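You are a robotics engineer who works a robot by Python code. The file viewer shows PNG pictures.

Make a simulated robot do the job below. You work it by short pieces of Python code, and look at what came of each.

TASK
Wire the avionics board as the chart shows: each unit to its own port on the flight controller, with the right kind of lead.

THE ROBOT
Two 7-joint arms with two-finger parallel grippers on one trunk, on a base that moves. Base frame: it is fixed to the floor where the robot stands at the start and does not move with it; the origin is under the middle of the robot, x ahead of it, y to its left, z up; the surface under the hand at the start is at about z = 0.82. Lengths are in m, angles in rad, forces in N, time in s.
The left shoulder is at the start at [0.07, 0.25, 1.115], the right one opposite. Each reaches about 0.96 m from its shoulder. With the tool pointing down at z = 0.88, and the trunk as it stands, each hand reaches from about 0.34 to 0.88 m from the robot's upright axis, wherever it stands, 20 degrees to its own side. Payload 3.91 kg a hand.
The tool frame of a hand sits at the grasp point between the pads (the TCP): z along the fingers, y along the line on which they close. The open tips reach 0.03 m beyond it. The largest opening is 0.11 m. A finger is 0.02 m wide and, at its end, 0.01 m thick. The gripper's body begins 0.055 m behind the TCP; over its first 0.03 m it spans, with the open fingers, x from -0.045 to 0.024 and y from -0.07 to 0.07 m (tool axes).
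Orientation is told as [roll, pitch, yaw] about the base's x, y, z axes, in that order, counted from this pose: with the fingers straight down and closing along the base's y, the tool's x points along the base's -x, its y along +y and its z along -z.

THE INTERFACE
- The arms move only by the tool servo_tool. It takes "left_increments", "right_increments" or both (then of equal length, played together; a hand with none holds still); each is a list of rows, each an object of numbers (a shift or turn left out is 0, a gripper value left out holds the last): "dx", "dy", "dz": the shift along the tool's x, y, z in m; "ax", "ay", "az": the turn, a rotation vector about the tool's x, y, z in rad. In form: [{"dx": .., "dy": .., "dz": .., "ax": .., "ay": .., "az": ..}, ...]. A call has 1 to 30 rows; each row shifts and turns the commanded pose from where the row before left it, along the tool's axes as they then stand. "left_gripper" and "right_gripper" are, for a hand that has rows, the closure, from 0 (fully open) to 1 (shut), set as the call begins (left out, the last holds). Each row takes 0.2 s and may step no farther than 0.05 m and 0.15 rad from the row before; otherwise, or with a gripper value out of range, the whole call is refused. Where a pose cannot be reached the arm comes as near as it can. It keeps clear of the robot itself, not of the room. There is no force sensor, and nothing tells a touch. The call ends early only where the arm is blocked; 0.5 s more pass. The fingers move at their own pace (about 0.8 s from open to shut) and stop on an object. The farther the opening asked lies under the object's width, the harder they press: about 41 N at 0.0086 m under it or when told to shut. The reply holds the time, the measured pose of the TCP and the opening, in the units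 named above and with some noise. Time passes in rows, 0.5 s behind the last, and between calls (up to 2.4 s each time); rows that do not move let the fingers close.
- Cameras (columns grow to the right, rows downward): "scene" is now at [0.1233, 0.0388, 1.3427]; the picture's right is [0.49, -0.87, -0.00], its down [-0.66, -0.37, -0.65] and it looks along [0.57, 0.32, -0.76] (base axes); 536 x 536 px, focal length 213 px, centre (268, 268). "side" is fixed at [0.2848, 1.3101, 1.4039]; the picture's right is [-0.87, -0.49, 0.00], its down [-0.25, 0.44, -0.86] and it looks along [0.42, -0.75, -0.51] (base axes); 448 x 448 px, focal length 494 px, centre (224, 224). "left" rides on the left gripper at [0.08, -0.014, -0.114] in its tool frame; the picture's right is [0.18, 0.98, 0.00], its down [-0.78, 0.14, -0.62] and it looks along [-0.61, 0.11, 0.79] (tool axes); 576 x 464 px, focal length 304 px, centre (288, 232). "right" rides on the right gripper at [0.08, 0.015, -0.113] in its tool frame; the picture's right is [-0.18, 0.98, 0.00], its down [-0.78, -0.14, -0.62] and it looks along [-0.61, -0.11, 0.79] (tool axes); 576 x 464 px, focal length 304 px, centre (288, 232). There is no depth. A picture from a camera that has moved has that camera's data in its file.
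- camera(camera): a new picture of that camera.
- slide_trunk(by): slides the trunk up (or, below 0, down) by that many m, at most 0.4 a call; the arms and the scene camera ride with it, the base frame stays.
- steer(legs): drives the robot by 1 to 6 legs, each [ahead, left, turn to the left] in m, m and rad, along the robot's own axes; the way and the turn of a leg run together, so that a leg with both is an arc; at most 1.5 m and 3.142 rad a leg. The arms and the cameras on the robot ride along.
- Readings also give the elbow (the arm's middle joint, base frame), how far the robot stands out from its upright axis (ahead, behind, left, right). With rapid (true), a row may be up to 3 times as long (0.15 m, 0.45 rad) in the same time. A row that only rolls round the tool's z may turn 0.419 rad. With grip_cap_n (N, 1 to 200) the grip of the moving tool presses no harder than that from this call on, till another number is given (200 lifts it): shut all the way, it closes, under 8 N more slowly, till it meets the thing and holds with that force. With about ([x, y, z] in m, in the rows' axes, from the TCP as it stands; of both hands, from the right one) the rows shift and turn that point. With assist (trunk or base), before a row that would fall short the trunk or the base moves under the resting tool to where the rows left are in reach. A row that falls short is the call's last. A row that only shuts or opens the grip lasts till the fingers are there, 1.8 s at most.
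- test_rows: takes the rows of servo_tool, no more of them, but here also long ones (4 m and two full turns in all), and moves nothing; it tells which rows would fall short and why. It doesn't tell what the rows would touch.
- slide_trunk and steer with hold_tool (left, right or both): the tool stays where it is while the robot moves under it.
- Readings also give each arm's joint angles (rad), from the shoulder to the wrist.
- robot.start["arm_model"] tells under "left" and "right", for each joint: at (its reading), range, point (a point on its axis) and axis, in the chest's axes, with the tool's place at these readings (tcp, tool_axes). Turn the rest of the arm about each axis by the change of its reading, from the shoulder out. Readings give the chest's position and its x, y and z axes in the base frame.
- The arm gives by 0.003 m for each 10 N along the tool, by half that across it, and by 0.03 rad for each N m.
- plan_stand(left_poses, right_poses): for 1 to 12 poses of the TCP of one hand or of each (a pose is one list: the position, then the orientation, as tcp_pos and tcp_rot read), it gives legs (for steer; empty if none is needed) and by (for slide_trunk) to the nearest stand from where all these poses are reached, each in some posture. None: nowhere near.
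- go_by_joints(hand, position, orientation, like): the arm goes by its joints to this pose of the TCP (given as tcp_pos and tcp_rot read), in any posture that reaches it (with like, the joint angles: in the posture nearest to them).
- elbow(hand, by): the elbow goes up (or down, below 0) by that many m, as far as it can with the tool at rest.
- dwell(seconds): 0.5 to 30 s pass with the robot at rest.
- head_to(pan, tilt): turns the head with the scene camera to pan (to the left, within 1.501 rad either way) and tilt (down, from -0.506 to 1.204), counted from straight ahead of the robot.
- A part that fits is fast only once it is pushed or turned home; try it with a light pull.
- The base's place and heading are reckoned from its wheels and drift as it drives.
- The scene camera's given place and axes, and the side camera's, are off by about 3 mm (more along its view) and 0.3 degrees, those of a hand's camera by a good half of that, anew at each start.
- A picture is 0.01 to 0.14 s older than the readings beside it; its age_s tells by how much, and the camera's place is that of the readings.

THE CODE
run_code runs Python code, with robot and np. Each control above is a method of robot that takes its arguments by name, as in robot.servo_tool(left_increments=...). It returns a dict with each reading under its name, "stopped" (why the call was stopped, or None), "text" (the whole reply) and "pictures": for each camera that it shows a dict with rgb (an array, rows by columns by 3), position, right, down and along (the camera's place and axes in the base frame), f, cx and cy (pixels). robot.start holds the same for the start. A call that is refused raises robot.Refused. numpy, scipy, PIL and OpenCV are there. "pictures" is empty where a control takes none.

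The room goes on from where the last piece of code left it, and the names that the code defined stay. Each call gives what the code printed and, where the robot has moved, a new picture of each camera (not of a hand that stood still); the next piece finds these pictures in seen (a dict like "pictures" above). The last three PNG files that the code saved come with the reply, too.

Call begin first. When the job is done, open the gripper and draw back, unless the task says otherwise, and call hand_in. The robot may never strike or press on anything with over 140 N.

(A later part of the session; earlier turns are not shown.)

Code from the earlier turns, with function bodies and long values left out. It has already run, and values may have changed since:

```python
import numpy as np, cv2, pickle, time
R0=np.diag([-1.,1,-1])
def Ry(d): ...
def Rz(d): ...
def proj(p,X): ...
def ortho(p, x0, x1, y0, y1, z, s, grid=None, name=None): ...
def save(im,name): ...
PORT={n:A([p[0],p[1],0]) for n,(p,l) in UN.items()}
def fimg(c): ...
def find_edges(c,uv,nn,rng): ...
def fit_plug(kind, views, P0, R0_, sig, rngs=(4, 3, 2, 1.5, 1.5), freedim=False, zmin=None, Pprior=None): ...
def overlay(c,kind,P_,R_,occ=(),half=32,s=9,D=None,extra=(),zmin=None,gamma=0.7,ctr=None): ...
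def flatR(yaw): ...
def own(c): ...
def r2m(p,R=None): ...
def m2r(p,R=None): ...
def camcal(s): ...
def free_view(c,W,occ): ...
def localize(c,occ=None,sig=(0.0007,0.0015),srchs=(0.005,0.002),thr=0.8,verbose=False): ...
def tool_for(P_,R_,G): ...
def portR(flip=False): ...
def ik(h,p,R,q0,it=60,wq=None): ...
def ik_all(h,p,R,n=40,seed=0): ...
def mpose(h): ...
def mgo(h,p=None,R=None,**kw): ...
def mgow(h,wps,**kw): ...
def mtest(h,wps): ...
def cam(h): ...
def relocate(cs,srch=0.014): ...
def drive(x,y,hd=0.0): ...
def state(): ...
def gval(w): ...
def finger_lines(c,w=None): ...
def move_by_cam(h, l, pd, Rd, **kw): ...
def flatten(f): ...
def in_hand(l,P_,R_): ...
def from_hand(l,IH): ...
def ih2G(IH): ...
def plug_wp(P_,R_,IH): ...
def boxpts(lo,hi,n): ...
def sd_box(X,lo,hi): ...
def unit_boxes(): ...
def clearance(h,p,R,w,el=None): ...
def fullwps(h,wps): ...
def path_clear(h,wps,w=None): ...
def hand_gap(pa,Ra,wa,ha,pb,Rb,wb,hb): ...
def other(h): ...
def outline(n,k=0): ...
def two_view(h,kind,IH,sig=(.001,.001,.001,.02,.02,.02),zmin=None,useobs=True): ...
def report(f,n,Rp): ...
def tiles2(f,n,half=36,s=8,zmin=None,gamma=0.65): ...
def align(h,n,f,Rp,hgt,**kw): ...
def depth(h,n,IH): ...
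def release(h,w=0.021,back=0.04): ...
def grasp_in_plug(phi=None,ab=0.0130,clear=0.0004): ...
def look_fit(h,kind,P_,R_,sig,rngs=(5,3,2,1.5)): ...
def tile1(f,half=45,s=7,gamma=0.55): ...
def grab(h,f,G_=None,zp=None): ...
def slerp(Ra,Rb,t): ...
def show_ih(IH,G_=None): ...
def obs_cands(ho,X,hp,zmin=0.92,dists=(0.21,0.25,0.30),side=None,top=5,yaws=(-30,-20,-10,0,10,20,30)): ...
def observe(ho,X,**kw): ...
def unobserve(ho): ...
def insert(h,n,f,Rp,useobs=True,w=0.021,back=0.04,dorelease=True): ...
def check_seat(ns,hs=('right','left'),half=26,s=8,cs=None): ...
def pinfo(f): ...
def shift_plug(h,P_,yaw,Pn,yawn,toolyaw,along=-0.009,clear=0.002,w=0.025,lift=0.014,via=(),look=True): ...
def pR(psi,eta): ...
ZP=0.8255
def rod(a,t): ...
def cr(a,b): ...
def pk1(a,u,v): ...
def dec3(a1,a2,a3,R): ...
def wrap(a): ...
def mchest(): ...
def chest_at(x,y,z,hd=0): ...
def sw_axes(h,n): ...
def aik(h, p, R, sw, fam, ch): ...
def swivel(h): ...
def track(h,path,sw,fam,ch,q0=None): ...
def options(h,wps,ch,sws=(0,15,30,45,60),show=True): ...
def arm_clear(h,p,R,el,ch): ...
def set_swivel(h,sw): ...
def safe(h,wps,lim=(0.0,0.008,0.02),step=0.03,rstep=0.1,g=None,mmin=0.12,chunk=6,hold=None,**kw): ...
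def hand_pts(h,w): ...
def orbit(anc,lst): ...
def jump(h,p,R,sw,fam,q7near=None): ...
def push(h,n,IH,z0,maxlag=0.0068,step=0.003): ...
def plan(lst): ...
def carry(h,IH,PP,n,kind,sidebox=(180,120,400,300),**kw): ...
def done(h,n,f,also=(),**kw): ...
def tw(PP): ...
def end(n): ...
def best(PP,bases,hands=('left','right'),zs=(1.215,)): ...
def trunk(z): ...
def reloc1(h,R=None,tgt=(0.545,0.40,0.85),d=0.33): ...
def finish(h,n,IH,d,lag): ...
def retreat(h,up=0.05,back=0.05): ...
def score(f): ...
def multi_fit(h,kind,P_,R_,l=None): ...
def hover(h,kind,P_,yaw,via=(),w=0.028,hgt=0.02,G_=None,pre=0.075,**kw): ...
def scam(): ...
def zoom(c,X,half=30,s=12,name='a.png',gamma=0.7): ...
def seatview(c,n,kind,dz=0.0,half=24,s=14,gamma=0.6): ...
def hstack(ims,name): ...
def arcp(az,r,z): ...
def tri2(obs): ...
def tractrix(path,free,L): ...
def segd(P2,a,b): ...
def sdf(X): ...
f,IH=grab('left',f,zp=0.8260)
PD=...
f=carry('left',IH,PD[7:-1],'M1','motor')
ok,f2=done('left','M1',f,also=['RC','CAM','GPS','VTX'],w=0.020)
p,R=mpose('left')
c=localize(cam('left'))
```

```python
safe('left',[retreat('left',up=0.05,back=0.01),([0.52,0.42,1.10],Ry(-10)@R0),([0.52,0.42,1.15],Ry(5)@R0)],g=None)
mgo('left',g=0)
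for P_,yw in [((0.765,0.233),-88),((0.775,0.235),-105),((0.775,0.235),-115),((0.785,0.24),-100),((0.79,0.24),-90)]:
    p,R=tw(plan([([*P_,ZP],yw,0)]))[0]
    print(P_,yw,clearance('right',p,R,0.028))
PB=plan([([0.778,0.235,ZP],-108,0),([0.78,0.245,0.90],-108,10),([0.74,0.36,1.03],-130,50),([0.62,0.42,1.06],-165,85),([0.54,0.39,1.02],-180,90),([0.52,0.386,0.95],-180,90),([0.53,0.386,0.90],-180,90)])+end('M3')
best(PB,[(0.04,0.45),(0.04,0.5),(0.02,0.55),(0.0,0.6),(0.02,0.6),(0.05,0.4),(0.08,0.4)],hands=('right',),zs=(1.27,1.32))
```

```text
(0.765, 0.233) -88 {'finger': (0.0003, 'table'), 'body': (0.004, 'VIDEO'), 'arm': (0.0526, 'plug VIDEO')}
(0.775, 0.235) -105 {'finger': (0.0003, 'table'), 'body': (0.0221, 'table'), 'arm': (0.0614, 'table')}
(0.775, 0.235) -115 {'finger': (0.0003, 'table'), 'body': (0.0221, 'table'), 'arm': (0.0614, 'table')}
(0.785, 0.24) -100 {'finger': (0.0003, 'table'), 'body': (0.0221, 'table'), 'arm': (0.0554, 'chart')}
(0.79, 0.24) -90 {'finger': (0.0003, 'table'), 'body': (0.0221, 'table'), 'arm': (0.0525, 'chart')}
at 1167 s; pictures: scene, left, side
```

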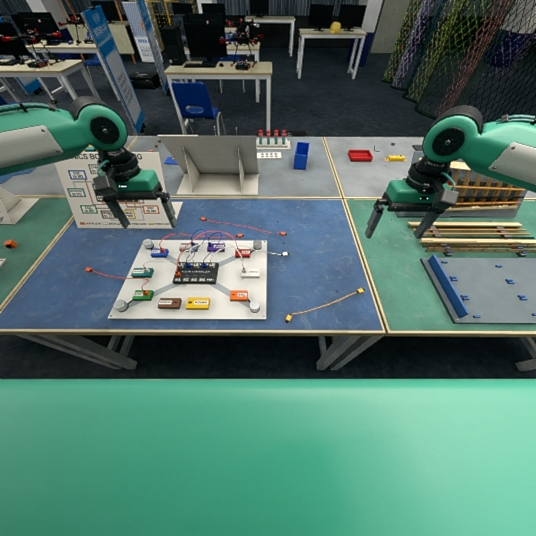

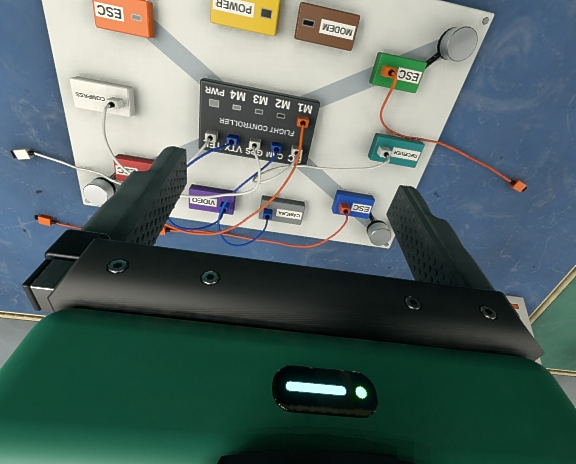

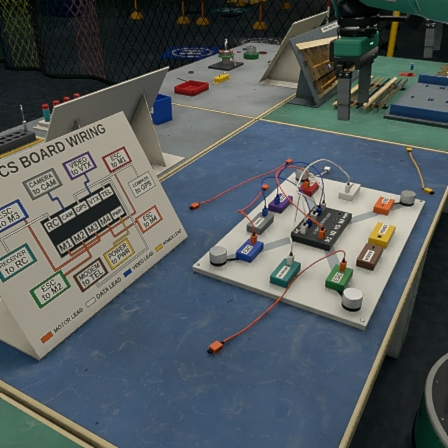

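```python
path=[(0.778,0.065,0.825),(0.83,-0.16,0.92),(0.78,-0.27,0.93),(0.55,-0.28,0.93),(0.40,-0.20,0.93),(0.37,-0.05,0.94),(0.44,0.17,0.95),(0.46,0.239,0.92)]
for o in tractrix(path,(0.868,0.41),0.345): print(o)
PC1=plan([([0.775,0.046,ZP],-103,0),([0.778,0.04,0.87],-103,5),([0.83,-0.18,0.91],-95,10),([0.77,-0.28,0.93],-115,20),([0.68,-0.29,0.93],-125,25)])
best(PC1,[(0.05,0.3),(0.1,0.3),(0.1,0.2),(0.15,0.3),(0.1,0.35)],hands=('right',),zs=(1.27,))
PC2=plan([([0.52,-0.29,0.93],-125,25),([0.39,-0.20,0.93],-160,45),([0.37,-0.05,0.94],-180,65),([0.44,0.17,0.93],-180,90),([0.46,0.239,0.895],-180,90)])+end('orange')
best(PC2,[(-0.06,0.3),(-0.1,0.3),(-0.1,0.2),(-0.14,0.3),(-0.14,0.2)],hands=('right',),zs=(1.27,))
```

```text
(array([ 0.83, -0.16,  0.92]), array([0.837, 0.172]), 89)
(array([ 0.78, -0.27,  0.93]), array([0.827, 0.055]), 82)
(array([ 0.55, -0.28,  0.93]), array([ 0.773, -0.039]), 47)
(array([ 0.4 , -0.2 ,  0.93]), array([ 0.706, -0.08 ]), 21)
(array([ 0.37, -0.05,  0.94]), array([ 0.694, -0.08 ]), -5)
(array([0.44, 0.17, 0.95]), array([ 0.667, -0.058]), -45)
(array([0.46 , 0.239, 0.92 ]), array([ 0.648, -0.035]), -56)
(0.1, 0.3) 1.27 right  | m 0.24 j6 fam 1 sw 30 q6 1.49 ez 1.15 n2 | m 0.24 j6 fam -1 sw 30 q6 1.49 ez 1.15 n2
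(0.15, 0.3) 1.27 right  | m 0.21 j6 fam 1 sw 30 q6 1.48 ez 1.18 n1 | m 0.21 j6 fam -1 sw 30 q6 1.48 ez 1.18 n1
(0.1, 0.35) 1.27 right  | m 0.26 j6 fam 1 sw 30 q6 1.47 ez 1.16 n2 | m 0.26 j6 fam -1 sw 30 q6 1.47 ez 1.16 n2
(-0.06, 0.3) 1.27 right  | m 0.16 j4 fam -1 sw 0 q6 1.35 ez 1.14 n2
(-0.1, 0.3) 1.27 right  | m 0.27 j4 fam -1 sw 15 q6 1.12 ez 1.21 n2
(-0.1, 0.2) 1.27 right  | m 0.29 j4 fam -1 sw 15 q6 1.18 ez 1.21 n2
(-0.14, 0.3) 1.27 right  | m 0.38 j6 fam -1 sw 15 q6 1.10 ez 1.21 n2
(-0.14, 0.2) 1.27 right  | m 0.32 j6 fam -1 sw 15 q6 1.16 ez 1.21 n3
at 1167 s; pictures: none, as the robot has not moved
```

```python
safe('left',[([0.48,0.36,1.15],Ry(5)@R0)])
drive(0.10,0.33)
safe('right',[([0.60,0.14,1.13],Ry(5)@R0)])
relocate([cam('left'),cam('right')])
safe('left',[([0.58,0.68,1.16],Ry(5)@R0)])
f=hover('right','motor',np.array([0.775,0.045,ZP]),-102,via=[([0.72,0.08,1.09],Rz(40)@Ry(25)@R0),([0.78,0.06,0.99],Rz(78)@Ry(50)@R0)])
save(tile1(f,60,7),'a.png'); print(state(), swivel('right'))
```

```text
None [0.1001, 0.3278, 0.015]
(13, 0.03, array([-1.06, -2.36, -0.55,  0.13, -0.83, -0.19]), ['CAMERA', 'FC', 'RECEIVER', 'blue'])
(10, 0.05, array([-2.65, -2.7 , -0.19, -0.  ,  1.44, -1.07]), ['CAMERA', 'COMPASS', 'FC', 'red'])
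WOFF {'d': array([-0.0013, -0.0103,  0.0001]), 'yaw': np.float64(-0.8983372327799517)}
 loc (0, 0) score 86 P [0.7726 0.0461 0.8253] yaw -101.1 pitch 1.0 roll 0.2 [0.41] [100]
left [0.5781 0.6814 1.1597] [ 0.  5. -0.] w 0.1101 q [ 1.981  1.182 -1.834  2.032  1.819 -1.663  0.836] el [0.3263 0.938  1.3329]
right [0.7824 0.0782 0.8677] [ 0. 55. 78.] w 0.0275 q [ 1.398  0.087 -2.264  0.819  1.401 -1.742 -0.557] el [0.5604 0.0567 1.1888]
base [0.1, 0.3277, 0.015] chest z 1.2704 clock 1184.7
None 35.15584120004883
at 1185 s; pictures: scene, right, left, side, a.png
```

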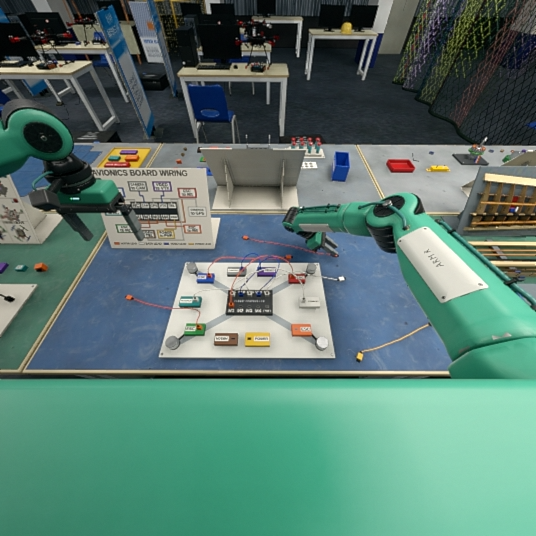

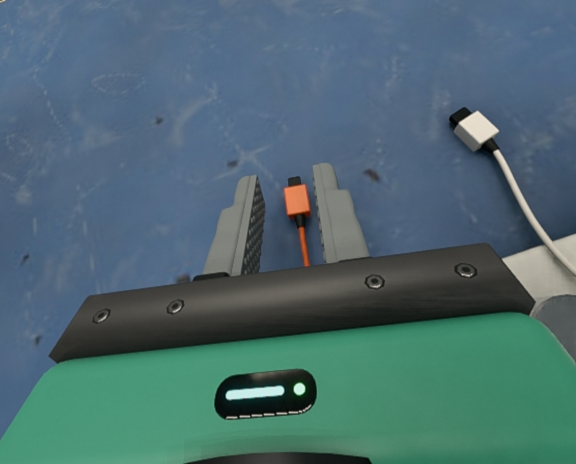

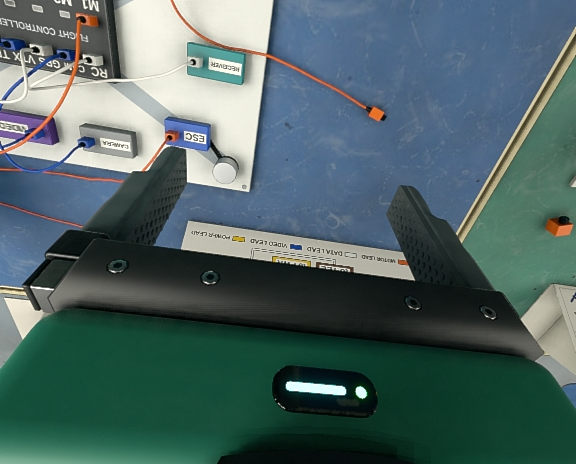

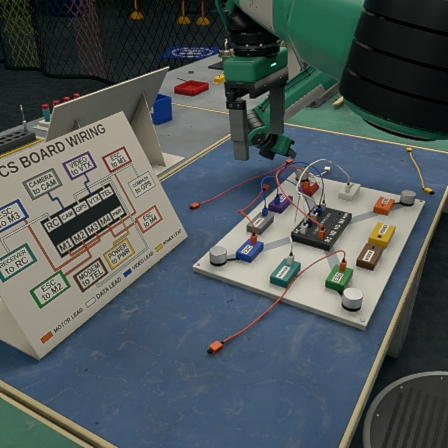

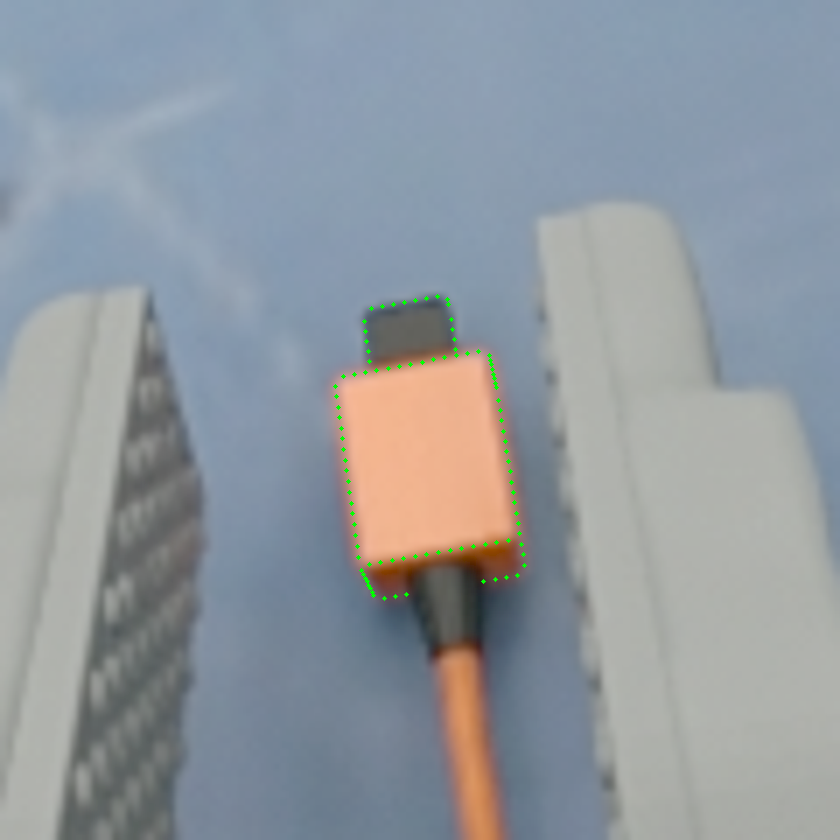

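```python
f,IH=grab('right',f)
safe('right',[plug_wp(p,R,IH) for p,R in PC1[1:]],step=0.02)
sc=scam(); ortho(sc,0.35,1.05,-0.35,0.5,0.825,1200,0.05,'b.png'); print(state())
```

```text
loc (0, 0, array([0., 0., 0.])) P [0.7731 0.0469 0.8255] yaw -100.7 pitch 0.3 roll -0.3 [0.54] [91]
 at grasp off mm [-0.15 -0.07 -0.86]
 width 0.0127
 loc (0, 0, array([0., 0., 0.])) P [0.7731 0.0466 0.8255] yaw -101.1 pitch 0.5 roll -0.1 [0.26] [49]
  plug off nominal grip (u,w,a) mm [0.77 0.13 0.11] turn deg [-0.07  0.43 -0.08]
left [0.5797 0.68   1.159 ] [ 0.  5. -0.] w 0.1101 q [ 1.976  1.182 -1.826  2.026  1.82  -1.669  0.834] el [0.3273 0.9383 1.3312]
right [ 0.6925 -0.2718  0.9645] [-0. 30. 55.] w 0.0127 q [ 1.623  0.986 -2.042  1.244  1.395 -1.564 -0.681] el [ 0.4016 -0.247   1.2722]
base [0.1, 0.3277, 0.015] chest z 1.2673 clock 1197.7
None
at 1198 s; pictures: scene, right, side, a.png, b.png
```

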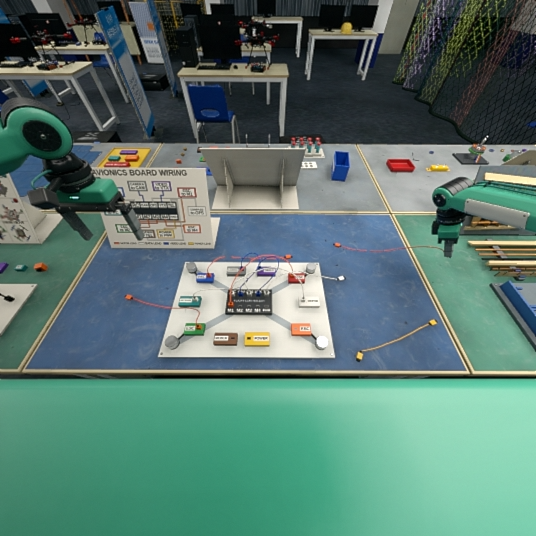

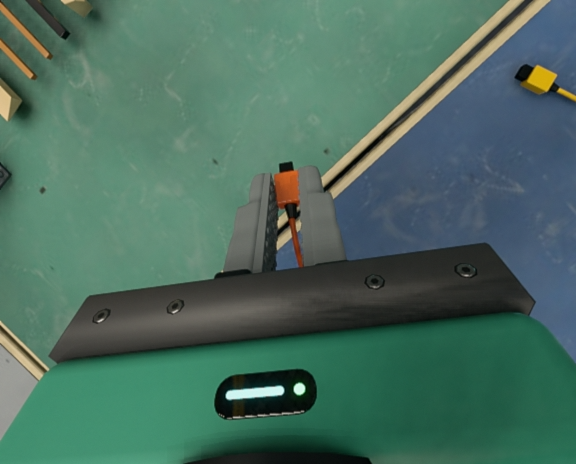

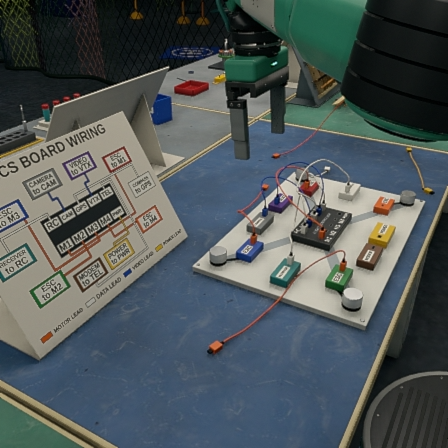

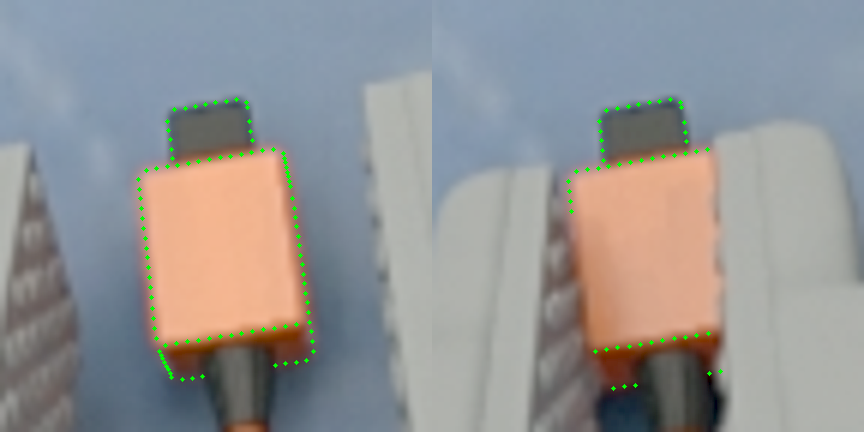

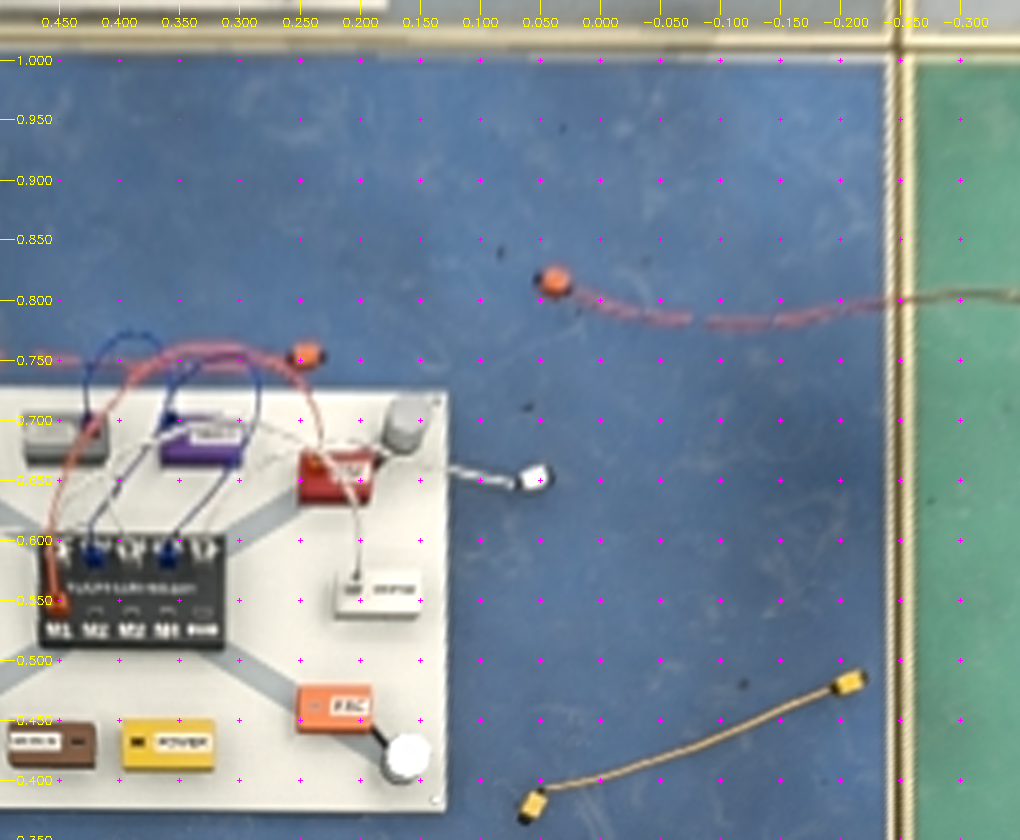

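```python
drive(-0.10,0.32)
safe('left',[([0.48,0.58,1.14],Ry(5)@R0)])
relocate([cam('left')],srch=0.016)
safe('right',[plug_wp(p,R,IH) for p,R in PC2[1:3]],step=0.02)
sc=scam(); ortho(sc,0.35,1.05,-0.35,0.5,0.825,1200,0.05,'a.png')
f=carry('right',IH,PC2[3:-1],'orange','motor')
```

```text
None [-0.1002, 0.3239, 0.011]
(17, 0.04, array([ 3.04, -1.51, -0.03,  2.27,  1.3 ,  0.14]), ['CAMERA', 'FC', 'MODEM', 'RECEIVER', 'blue', 'green'])
WOFF {'d': array([ 0.0012, -0.0109,  0.0001]), 'yaw': np.float64(-0.8901539946841601)}
left [0.4826 0.5809 1.1397] [-0.  5. -0.] w 0.1101 q [ 1.878  0.831 -1.817  1.74   1.833 -1.573  0.878] el [0.2432 0.8564 1.3508]
right [0.4421 0.2403 0.9041] [ -0. -35.  -1.] w 0.0127 q [ 1.311  0.524 -1.869  2.012  0.534 -1.36   1.747] el [ 0.3099 -0.1114  1.1689]
base [-0.1, 0.3239, 0.011] chest z 1.2654 clock 1217.0
 loc [(12, 0.05, array([-0.62,  1.59,  0.24,  0.3 , -0.11, -2.04]))] rms [0.57] n [51]
 front-port mm [ 1.19  3.05 21.71] tip [ 1.12  3.02 14.21] tilt deg [-0.2   0.52 -0.25]
  plug off nominal grip (u,w,a) mm [ 0.71  0.44 -0.45] turn deg [ 0.03  0.93 -0.07]
at 1217 s; pictures: scene, right, left, side, a.png, b.png
```

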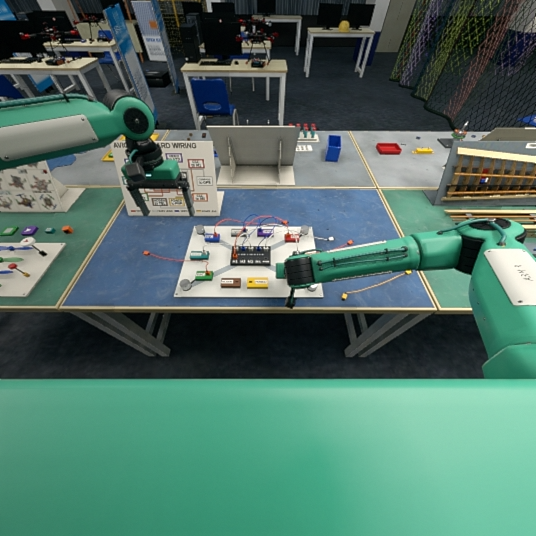

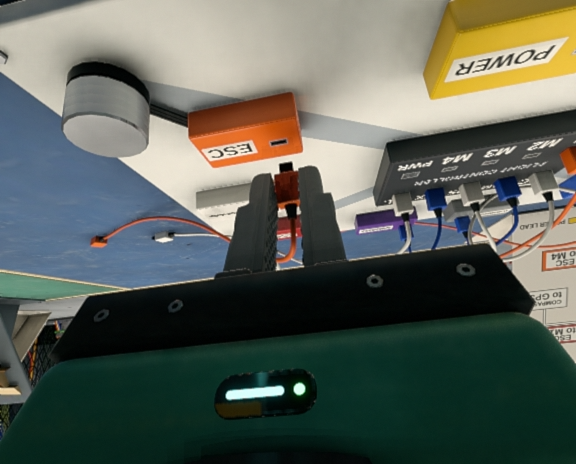

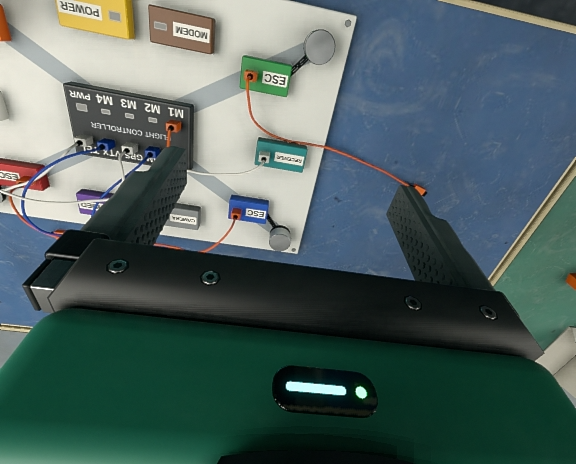

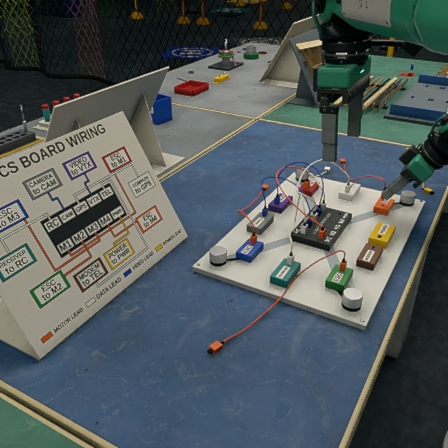

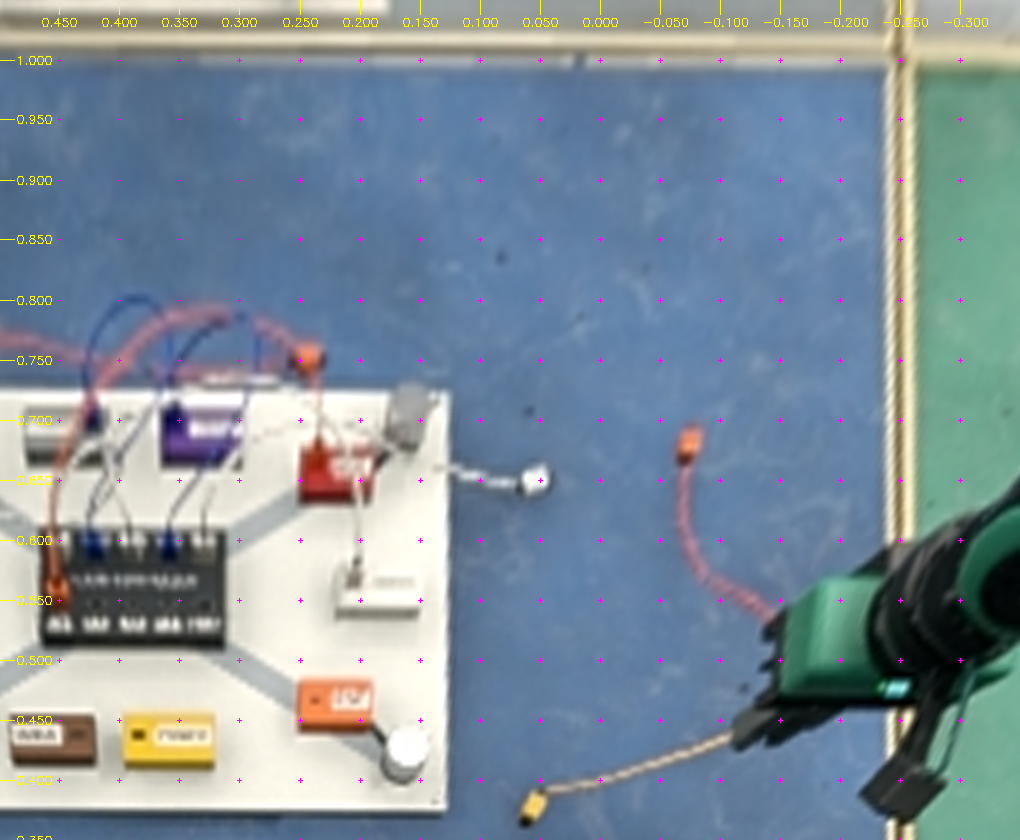

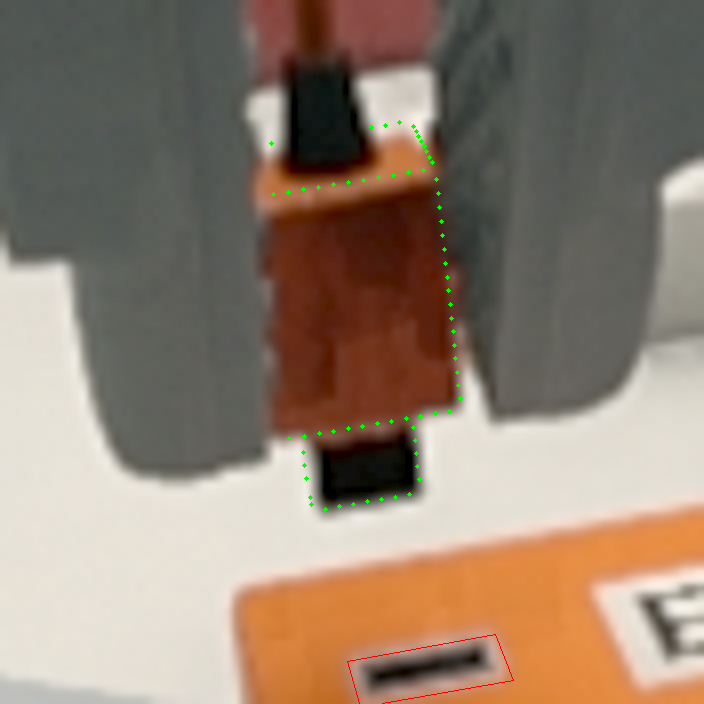

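```python
ok,f2=done('right','orange',f)
print(ok); print(state())
c=localize(cam('right')); hstack([seatview(c,n,k,0.0,half=20,s=9) for n,k in [('orange','motor'),('TEL','data'),('M1','motor')] if 20<np.ravel(proj(c,np.array(PORT[n])))[0]<556],'c.png')
```

```text
loc [(9, 0.1, array([ 0.26,  1.94,  0.5 ,  0.33, -0.15, -1.33]))] rms [0.57] n [67]
 front-port mm [-0.05  0.14  9.34] tip [-0.08  0.15  1.85] tilt deg [ 0.11  0.2  -0.38]
  plug off nominal grip (u,w,a) mm [0.72 0.25 0.13] turn deg [0.15 0.91 0.06]
    (6.3, [-0.21, -0.35, 7.43], 9)
    (3.3, [-0.29, 0.02, 6.16], 9)
    (0.3, [-0.25, 0.35, 4.51], 9)
    (-2.7, [-0.16, 0.42, 1.75], 9)
    (-5.7, [-0.19, 0.57, -0.2], 9)
    (-7.2, [-0.19, 0.5, -0.28], 9)
 loc [(9, 0.14, array([-0.12,  1.64,  0.62, -0.8 ,  1.07, -1.37]))] rms [0.53] n [38]
 front-port mm [-0.2   0.51 -0.49] tip [-0.15  0.51 -7.99] tilt deg [-0.02 -0.35 -0.53]
  plug off nominal grip (u,w,a) mm [0.73 0.25 0.34] turn deg [0.13 0.9  0.08]
 unloaded [-0.21  0.54 -0.19]
True
[(12, 0.07)]
orange [ 0.08  0.37 -0.8 ] [0.43] [56]
True
left [0.4826 0.5823 1.1415] [ 0.  5. -0.] w 0.1101 q [ 1.873  0.831 -1.82   1.742  1.829 -1.567  0.878] el [0.2427 0.8517 1.3499]
right [0.4157 0.2378 0.9142] [  0. -35.  -1.] w 0.0208 q [ 1.292  0.546 -1.862  2.089  0.504 -1.41   1.777] el [ 0.3051 -0.1203  1.1667]
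base [-0.1, 0.3239, 0.011] chest z 1.2689 clock 1231.4
None
at 1231 s; pictures: scene, right, side, a.png, b.png, c.png
```

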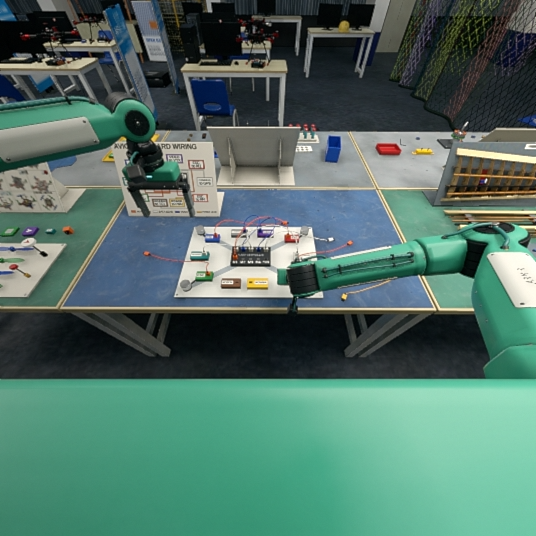

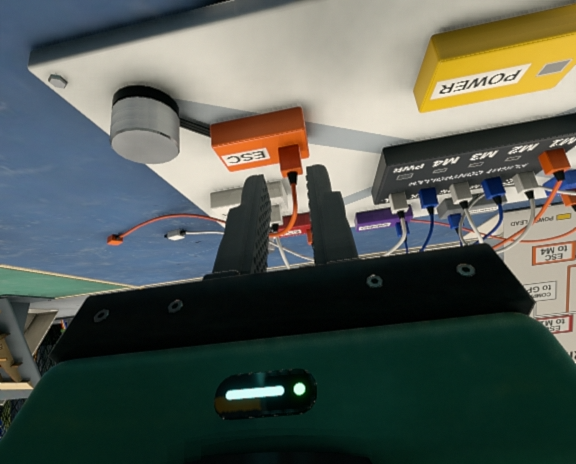

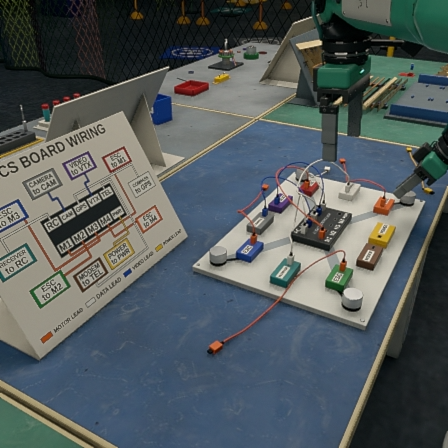

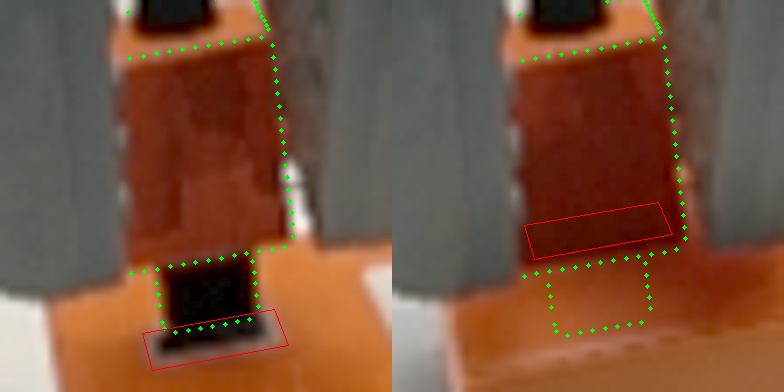

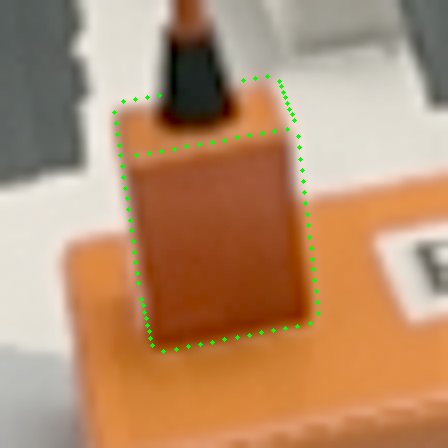

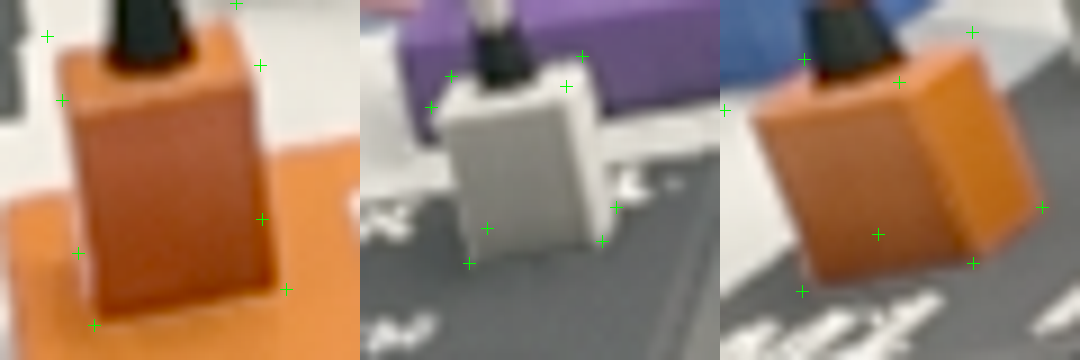

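```python
safe('right',[retreat('right',up=0.06,back=0.03),([0.44,0.20,1.07],Ry(-10)@R0),([0.48,0.15,1.14],Ry(5)@R0)],g=None)
mgo('right',g=0)
import dis,io
def disb(fn,n=120):
    out=[]
    for i in dis.get_instructions(fn):
        if i.opname.startswith(('LOAD','STORE','BINARY','CALL','COMPARE','RETURN')): out.append(('='+i.argrepr if i.opname.startswith('STORE') else (i.argrepr or i.opname[:4])).replace('NULL + ','').replace(' + NULL',''))
    print(' '.join(out))
disb(shift_plug)
PB=plan([([0.835,0.285,ZP],-70,0),([0.83,0.295,0.90],-70,10),([0.76,0.38,1.03],-110,50),([0.62,0.42,1.05],-160,85),([0.54,0.39,1.01],-180,90),([0.52,0.386,0.95],-180,90),([0.53,0.386,0.90],-180,90)])+end('M3')
print(clearance('right',*tw(PB)[0],0.028))
best(PB,[(0.04,0.45),(0.04,0.5),(0.02,0.55),(0.04,0.55),(0.0,0.6),(0.02,0.6),(0.05,0.4),(0.08,0.4)],hands=('right',),zs=(1.27,1.32))
```

```text
flatR yaw CALL None None 2 BINA =a flatR yawn CALL None None 2 BINA =an ZT 0.03 + clear + =z A P_ 0 BINA P_ 1 BINA z CALL a, along * + =p A Pn 0 BINA Pn 1 BINA z CALL an, along * + =pn Rz toolyaw CALL R0 @ =R Rz toolyaw, yawn + yaw - CALL R0 @ =Rn safe h list via CALL p (0, 0, 0.07) + R + gval w CALL ('g',) CALL safe h, p (0, 0, 0.016) + R 0.015 ('step',) CALL fine h CALL wait CALL localize cam h CALL CALL =l move_by_cam h l p R 0.006 ('step',) CALL wait CALL go h 1.0 ('g',) CALL wait 0.7 CALL print ' width' width h CALL CALL crop cam h CALL (228, 120, 348, 240) 4 None 0.6 False CALL =t1 r2m CMD h BINA CALL =p0 =Rc p0 p - =dl mgow h p0 0 0 lift + Rc pn dl + 0 0 lift + Rn R T @ Rc @ pn dl + (0, 0, 0.0005) + Rn R T @ Rc @ 0.008 0.06 ('step', 'rstep') CALL wait CALL go h gval w CALL ('g',) CALL wait CALL rel h (0, 0, 0.06) 0.012 ('step',) CALL wait CALL np hstack|self t1 crop cam h CALL (228, 120, 348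, 240) 4 None 0.6 False CALL CALL RETU
{'finger': (0.0003, 'table'), 'body': (0.0221, 'table'), 'arm': (0.0438, 'chart')}
(0.04, 0.5) 1.27 right  | m 0.17 j4 fam -1 sw 0 q6 1.29 ez 1.11 n3
(0.02, 0.55) 1.27 right  | m 0.18 j4 fam -1 sw 0 q6 1.25 ez 1.11 n3
(0.04, 0.55) 1.27 right  | m 0.12 j4 fam -1 sw 0 q6 1.26 ez 1.11 n0
(0.02, 0.6) 1.27 right  | m 0.15 j4 fam -1 sw 0 q6 1.20 ez 1.11 n3
(0.08, 0.4) 1.27 right  | m 0.16 j2 fam -1 sw 0 q6 1.37 ez 1.11 n2
at 1236 s; pictures: scene, right, side
```

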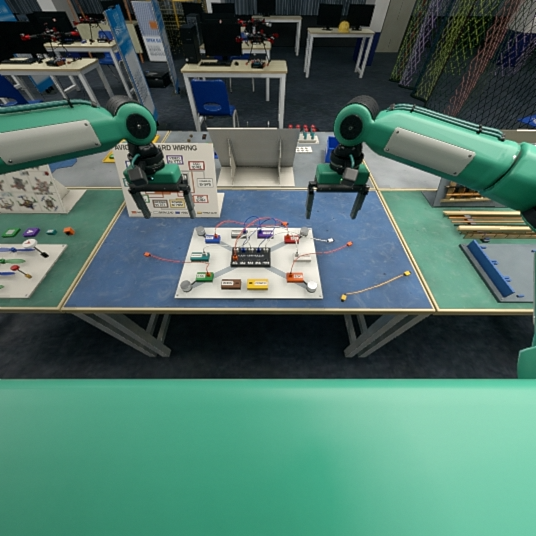

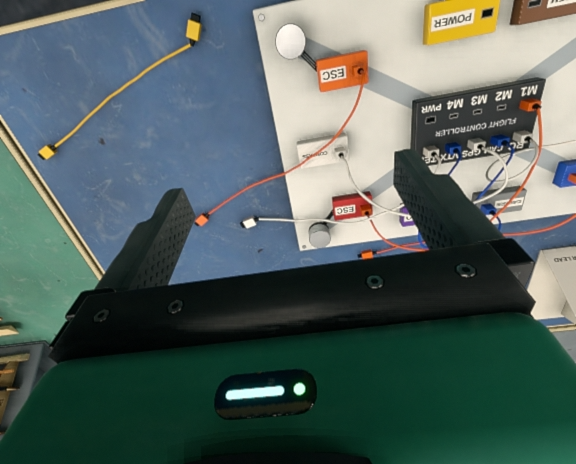

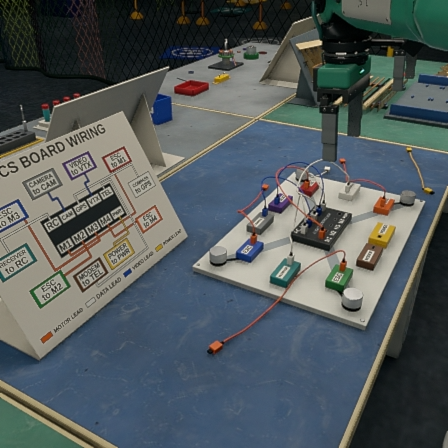

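```python
safe('left',[([0.42,0.62,1.17],Ry(5)@R0)])
drive(0.12,0.42)
safe('right',[([0.66,0.24,1.13],Ry(5)@R0)])
relocate([cam('left'),cam('right')])
safe('right',[([0.765,0.27,1.04],Rz(45)@R0),([0.775,0.255,0.97],Rz(93)@R0)],g=gval(0.05))
c=localize(cam('right')); print(c['loc'])
ortho(c,0.70,0.86,0.16,0.34,0.8305,5000,0.01,'a.png')
```

```text
None [0.1166, 0.4233, 0.017]
(4, 0.04, array([-0.36, -1.16, -0.52, -0.78,  0.9 , -1.56]), ['CAMERA', 'blue'])
(5, 0.04, array([-0.28, -0.97,  0.96, -0.2 ,  2.32, -3.39]), ['CAMERA', 'FC', 'VIDEO', 'red'])
WOFF {'d': array([ 0.0004, -0.0118,  0.0001]), 'yaw': np.float64(-1.0841838054119166)}
(4, 0.11, array([-0.05,  0.16, -0.39,  0.22,  0.22,  0.12]), ['FC', 'VIDEO', 'red'])
at 1245 s; pictures: scene, right, left, side, a.png
```

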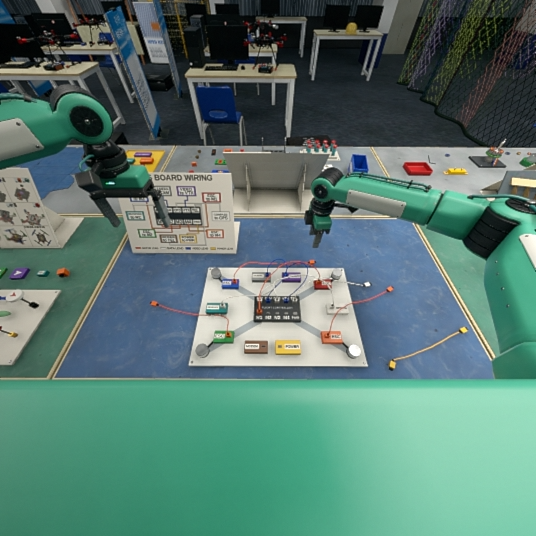

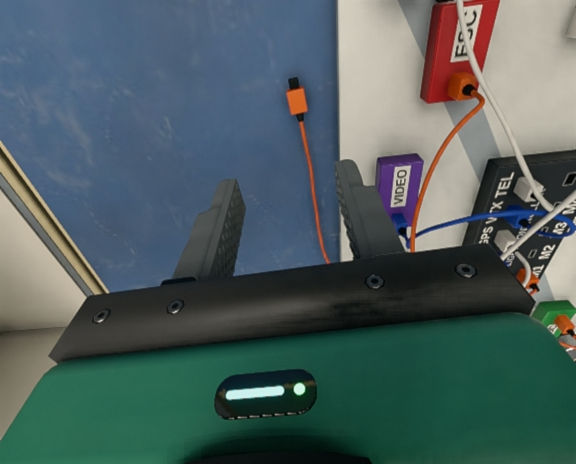

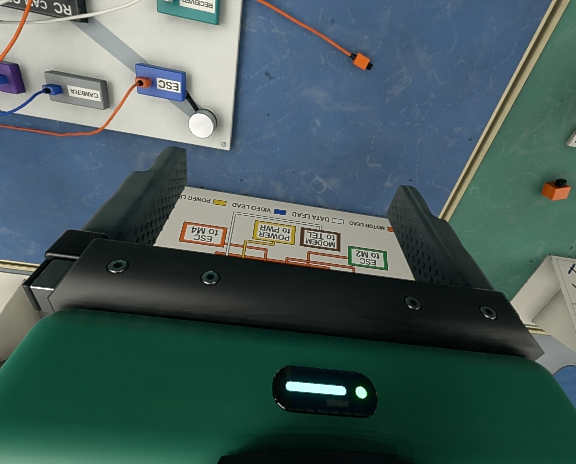

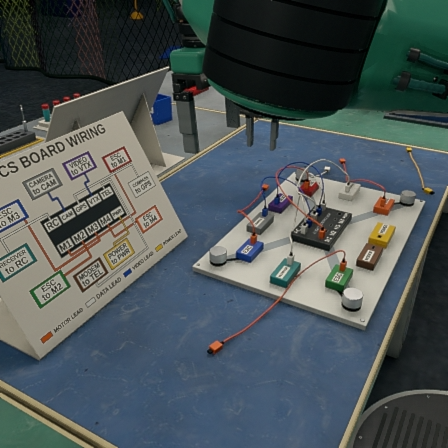

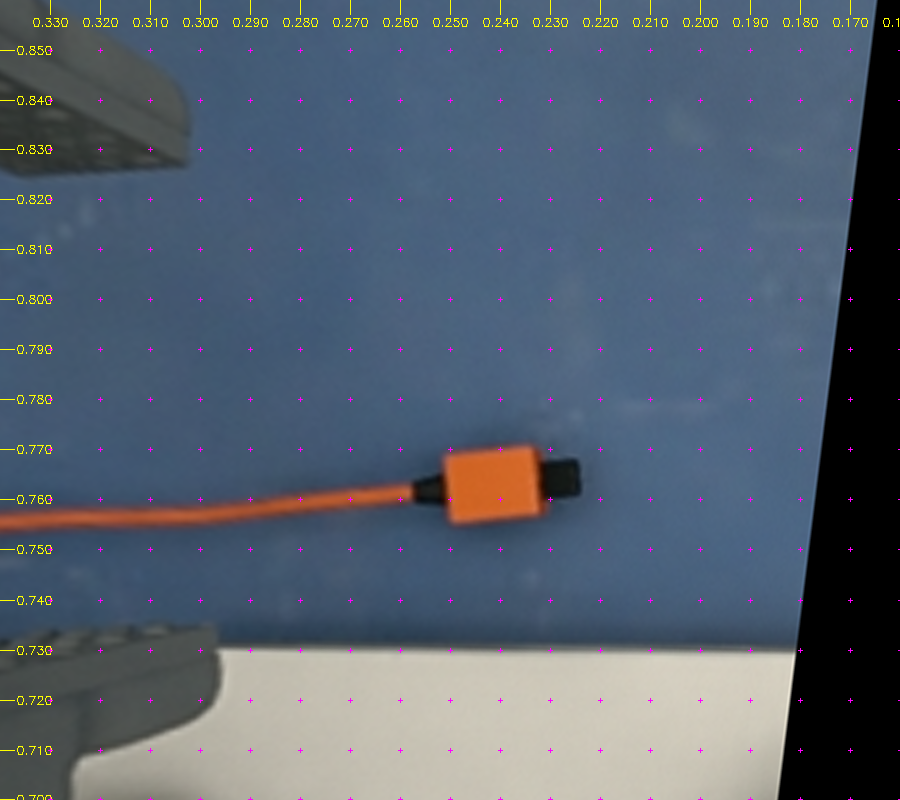

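```python
t=shift_plug('right',np.array([0.7638,0.2325,ZP]),-85,np.array([0.83,0.28,ZP]),-68,95)
save(t,'a.png'); print(state())
```

```text
width 0.0128
left [0.638  0.7173 1.171 ] [ 0.  5. -0.] w 0.1101 q [ 1.941  1.011 -1.782  1.936  1.854 -1.649  0.911] el [0.4038 0.9956 1.3473]
right [0.829  0.2877 0.9138] [  0.   0. 112.] w 0.0248 q [ 1.354  0.374 -1.635  1.162  1.435 -1.361 -1.147] el [0.5587 0.0402 1.1864]
base [0.1165, 0.4233, 0.017] chest z 1.2705 clock 1258.5
None
at 1259 s; pictures: scene, right, side, a.png
```

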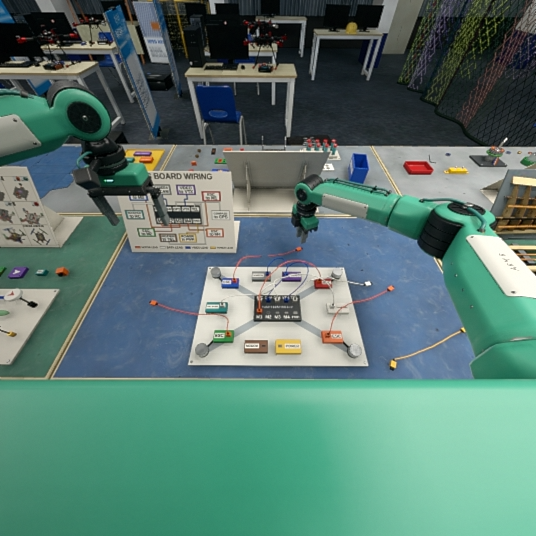

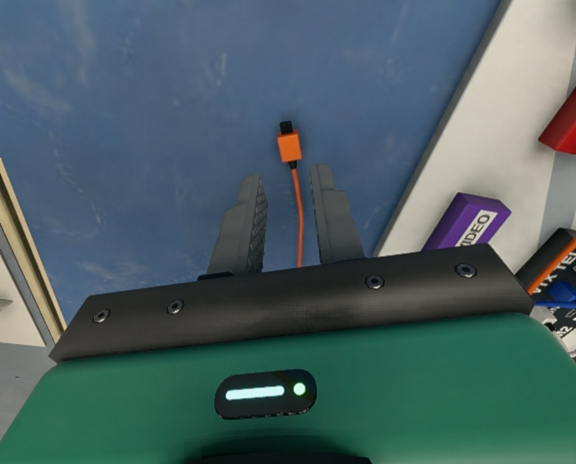

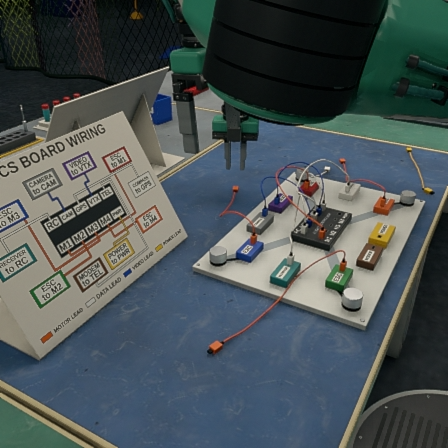

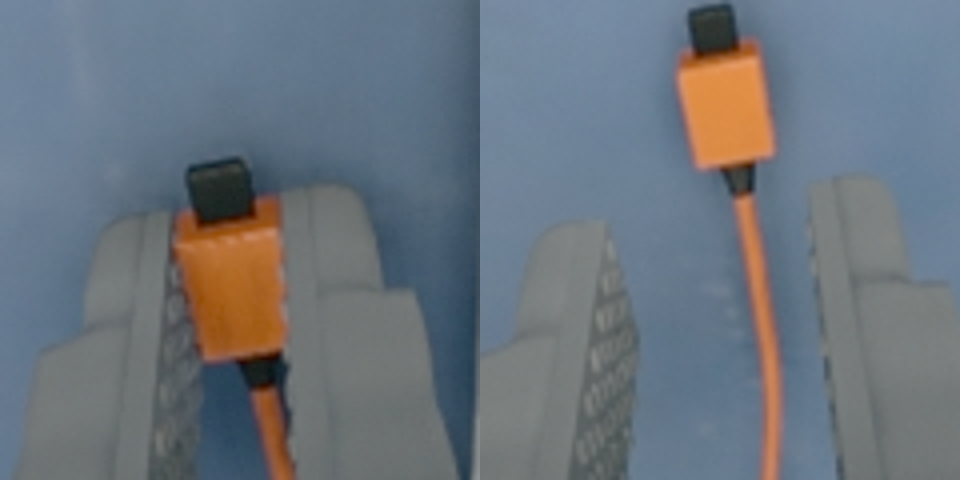

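```python
safe('right',[([0.80,0.28,1.02],Rz(90)@R0),([0.66,0.26,1.13],Ry(5)@R0)],g=0)
drive(0.04,0.49)
relocate([cam('left'),cam('right')])
safe('left',[([0.50,0.86,1.17],Ry(5)@R0)])
PB=plan([([0.83,0.28,ZP],-68,0),([0.825,0.29,0.90],-70,10),([0.76,0.38,1.03],-110,50),([0.62,0.42,1.05],-160,85),([0.54,0.39,1.01],-180,90),([0.52,0.386,0.95],-180,90),([0.53,0.386,0.90],-180,90)])+end('M3')
options('right',tw(PB),mchest())
f=hover('right','motor',np.array([0.83,0.28,ZP]),-68,via=[([0.72,0.28,1.10],Rz(55)@Ry(20)@R0),([0.80,0.30,1.0],Rz(110)@Ry(48)@R0)])
save(tile1(f,60,7),'a.png'); print(state(), swivel('right'))
```

```text
None [0.0371, 0.4916, 0.02]
(7, 0.06, array([-0.64, -0.04,  0.31, -0.33,  0.61,  1.97]), ['CAMERA', 'FC', 'RECEIVER', 'blue'])
(20, 0.04, array([-1.2 ,  2.46,  0.6 , -2.04, -1.46, -0.57]), ['COMPASS', 'FC', 'RECEIVER', 'VIDEO', 'blue', 'red'])
WOFF {'d': array([-0.0002, -0.0111,  0.0001]), 'yaw': np.float64(-1.0441705419386222)}
   right margin 0.18 j4 fam -1 sw 0 |q6|min 1.30 elbow z 1.107 [ 1.15 -0.02 -1.7   0.56  0.52 -1.53 -1.09] [ 1.19  0.6  -1.89  2.15  0.39 -1.43  1.8 ]
   right margin 0.18 j4 fam -1 sw 15 |q6|min 1.09 elbow z 1.127 [ 1.22 -0.04 -1.95  0.56  0.77 -1.48 -1.03] [ 1.42  0.51 -2.15  2.15  0.45 -1.34  2.02]
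   right margin 0.18 j4 fam -1 sw 30 |q6|min 0.87 elbow z 1.146 [ 1.28 -0.07 -2.2   0.56  1.01 -1.42 -0.98] [ 1.61  0.37 -2.37  2.15  0.5  -1.23  2.24]
 loc (0, 0) score 90 P [0.8289 0.2819 0.8255] yaw -67.8 pitch 0.9 roll 0.1 [0.36] [100]
left [0.4995 0.8617 1.1687] [0. 5. 0.] w 0.1101 q [ 1.974  1.253 -1.782  2.082  1.824 -1.717  0.831] el [0.2429 1.1152 1.3258]
right [0.8187 0.3122 0.8671] [ -1.  55. 112.] w 0.0281 q [ 1.335 -0.026 -2.173  0.679  1.    -1.47  -0.948] el [0.4976 0.2685 1.1686]
base [0.0372, 0.4914, 0.02] chest z 1.2714 clock 1281.3
None 28.826995391770716
at 1281 s; pictures: scene, right, left, side, a.png
```

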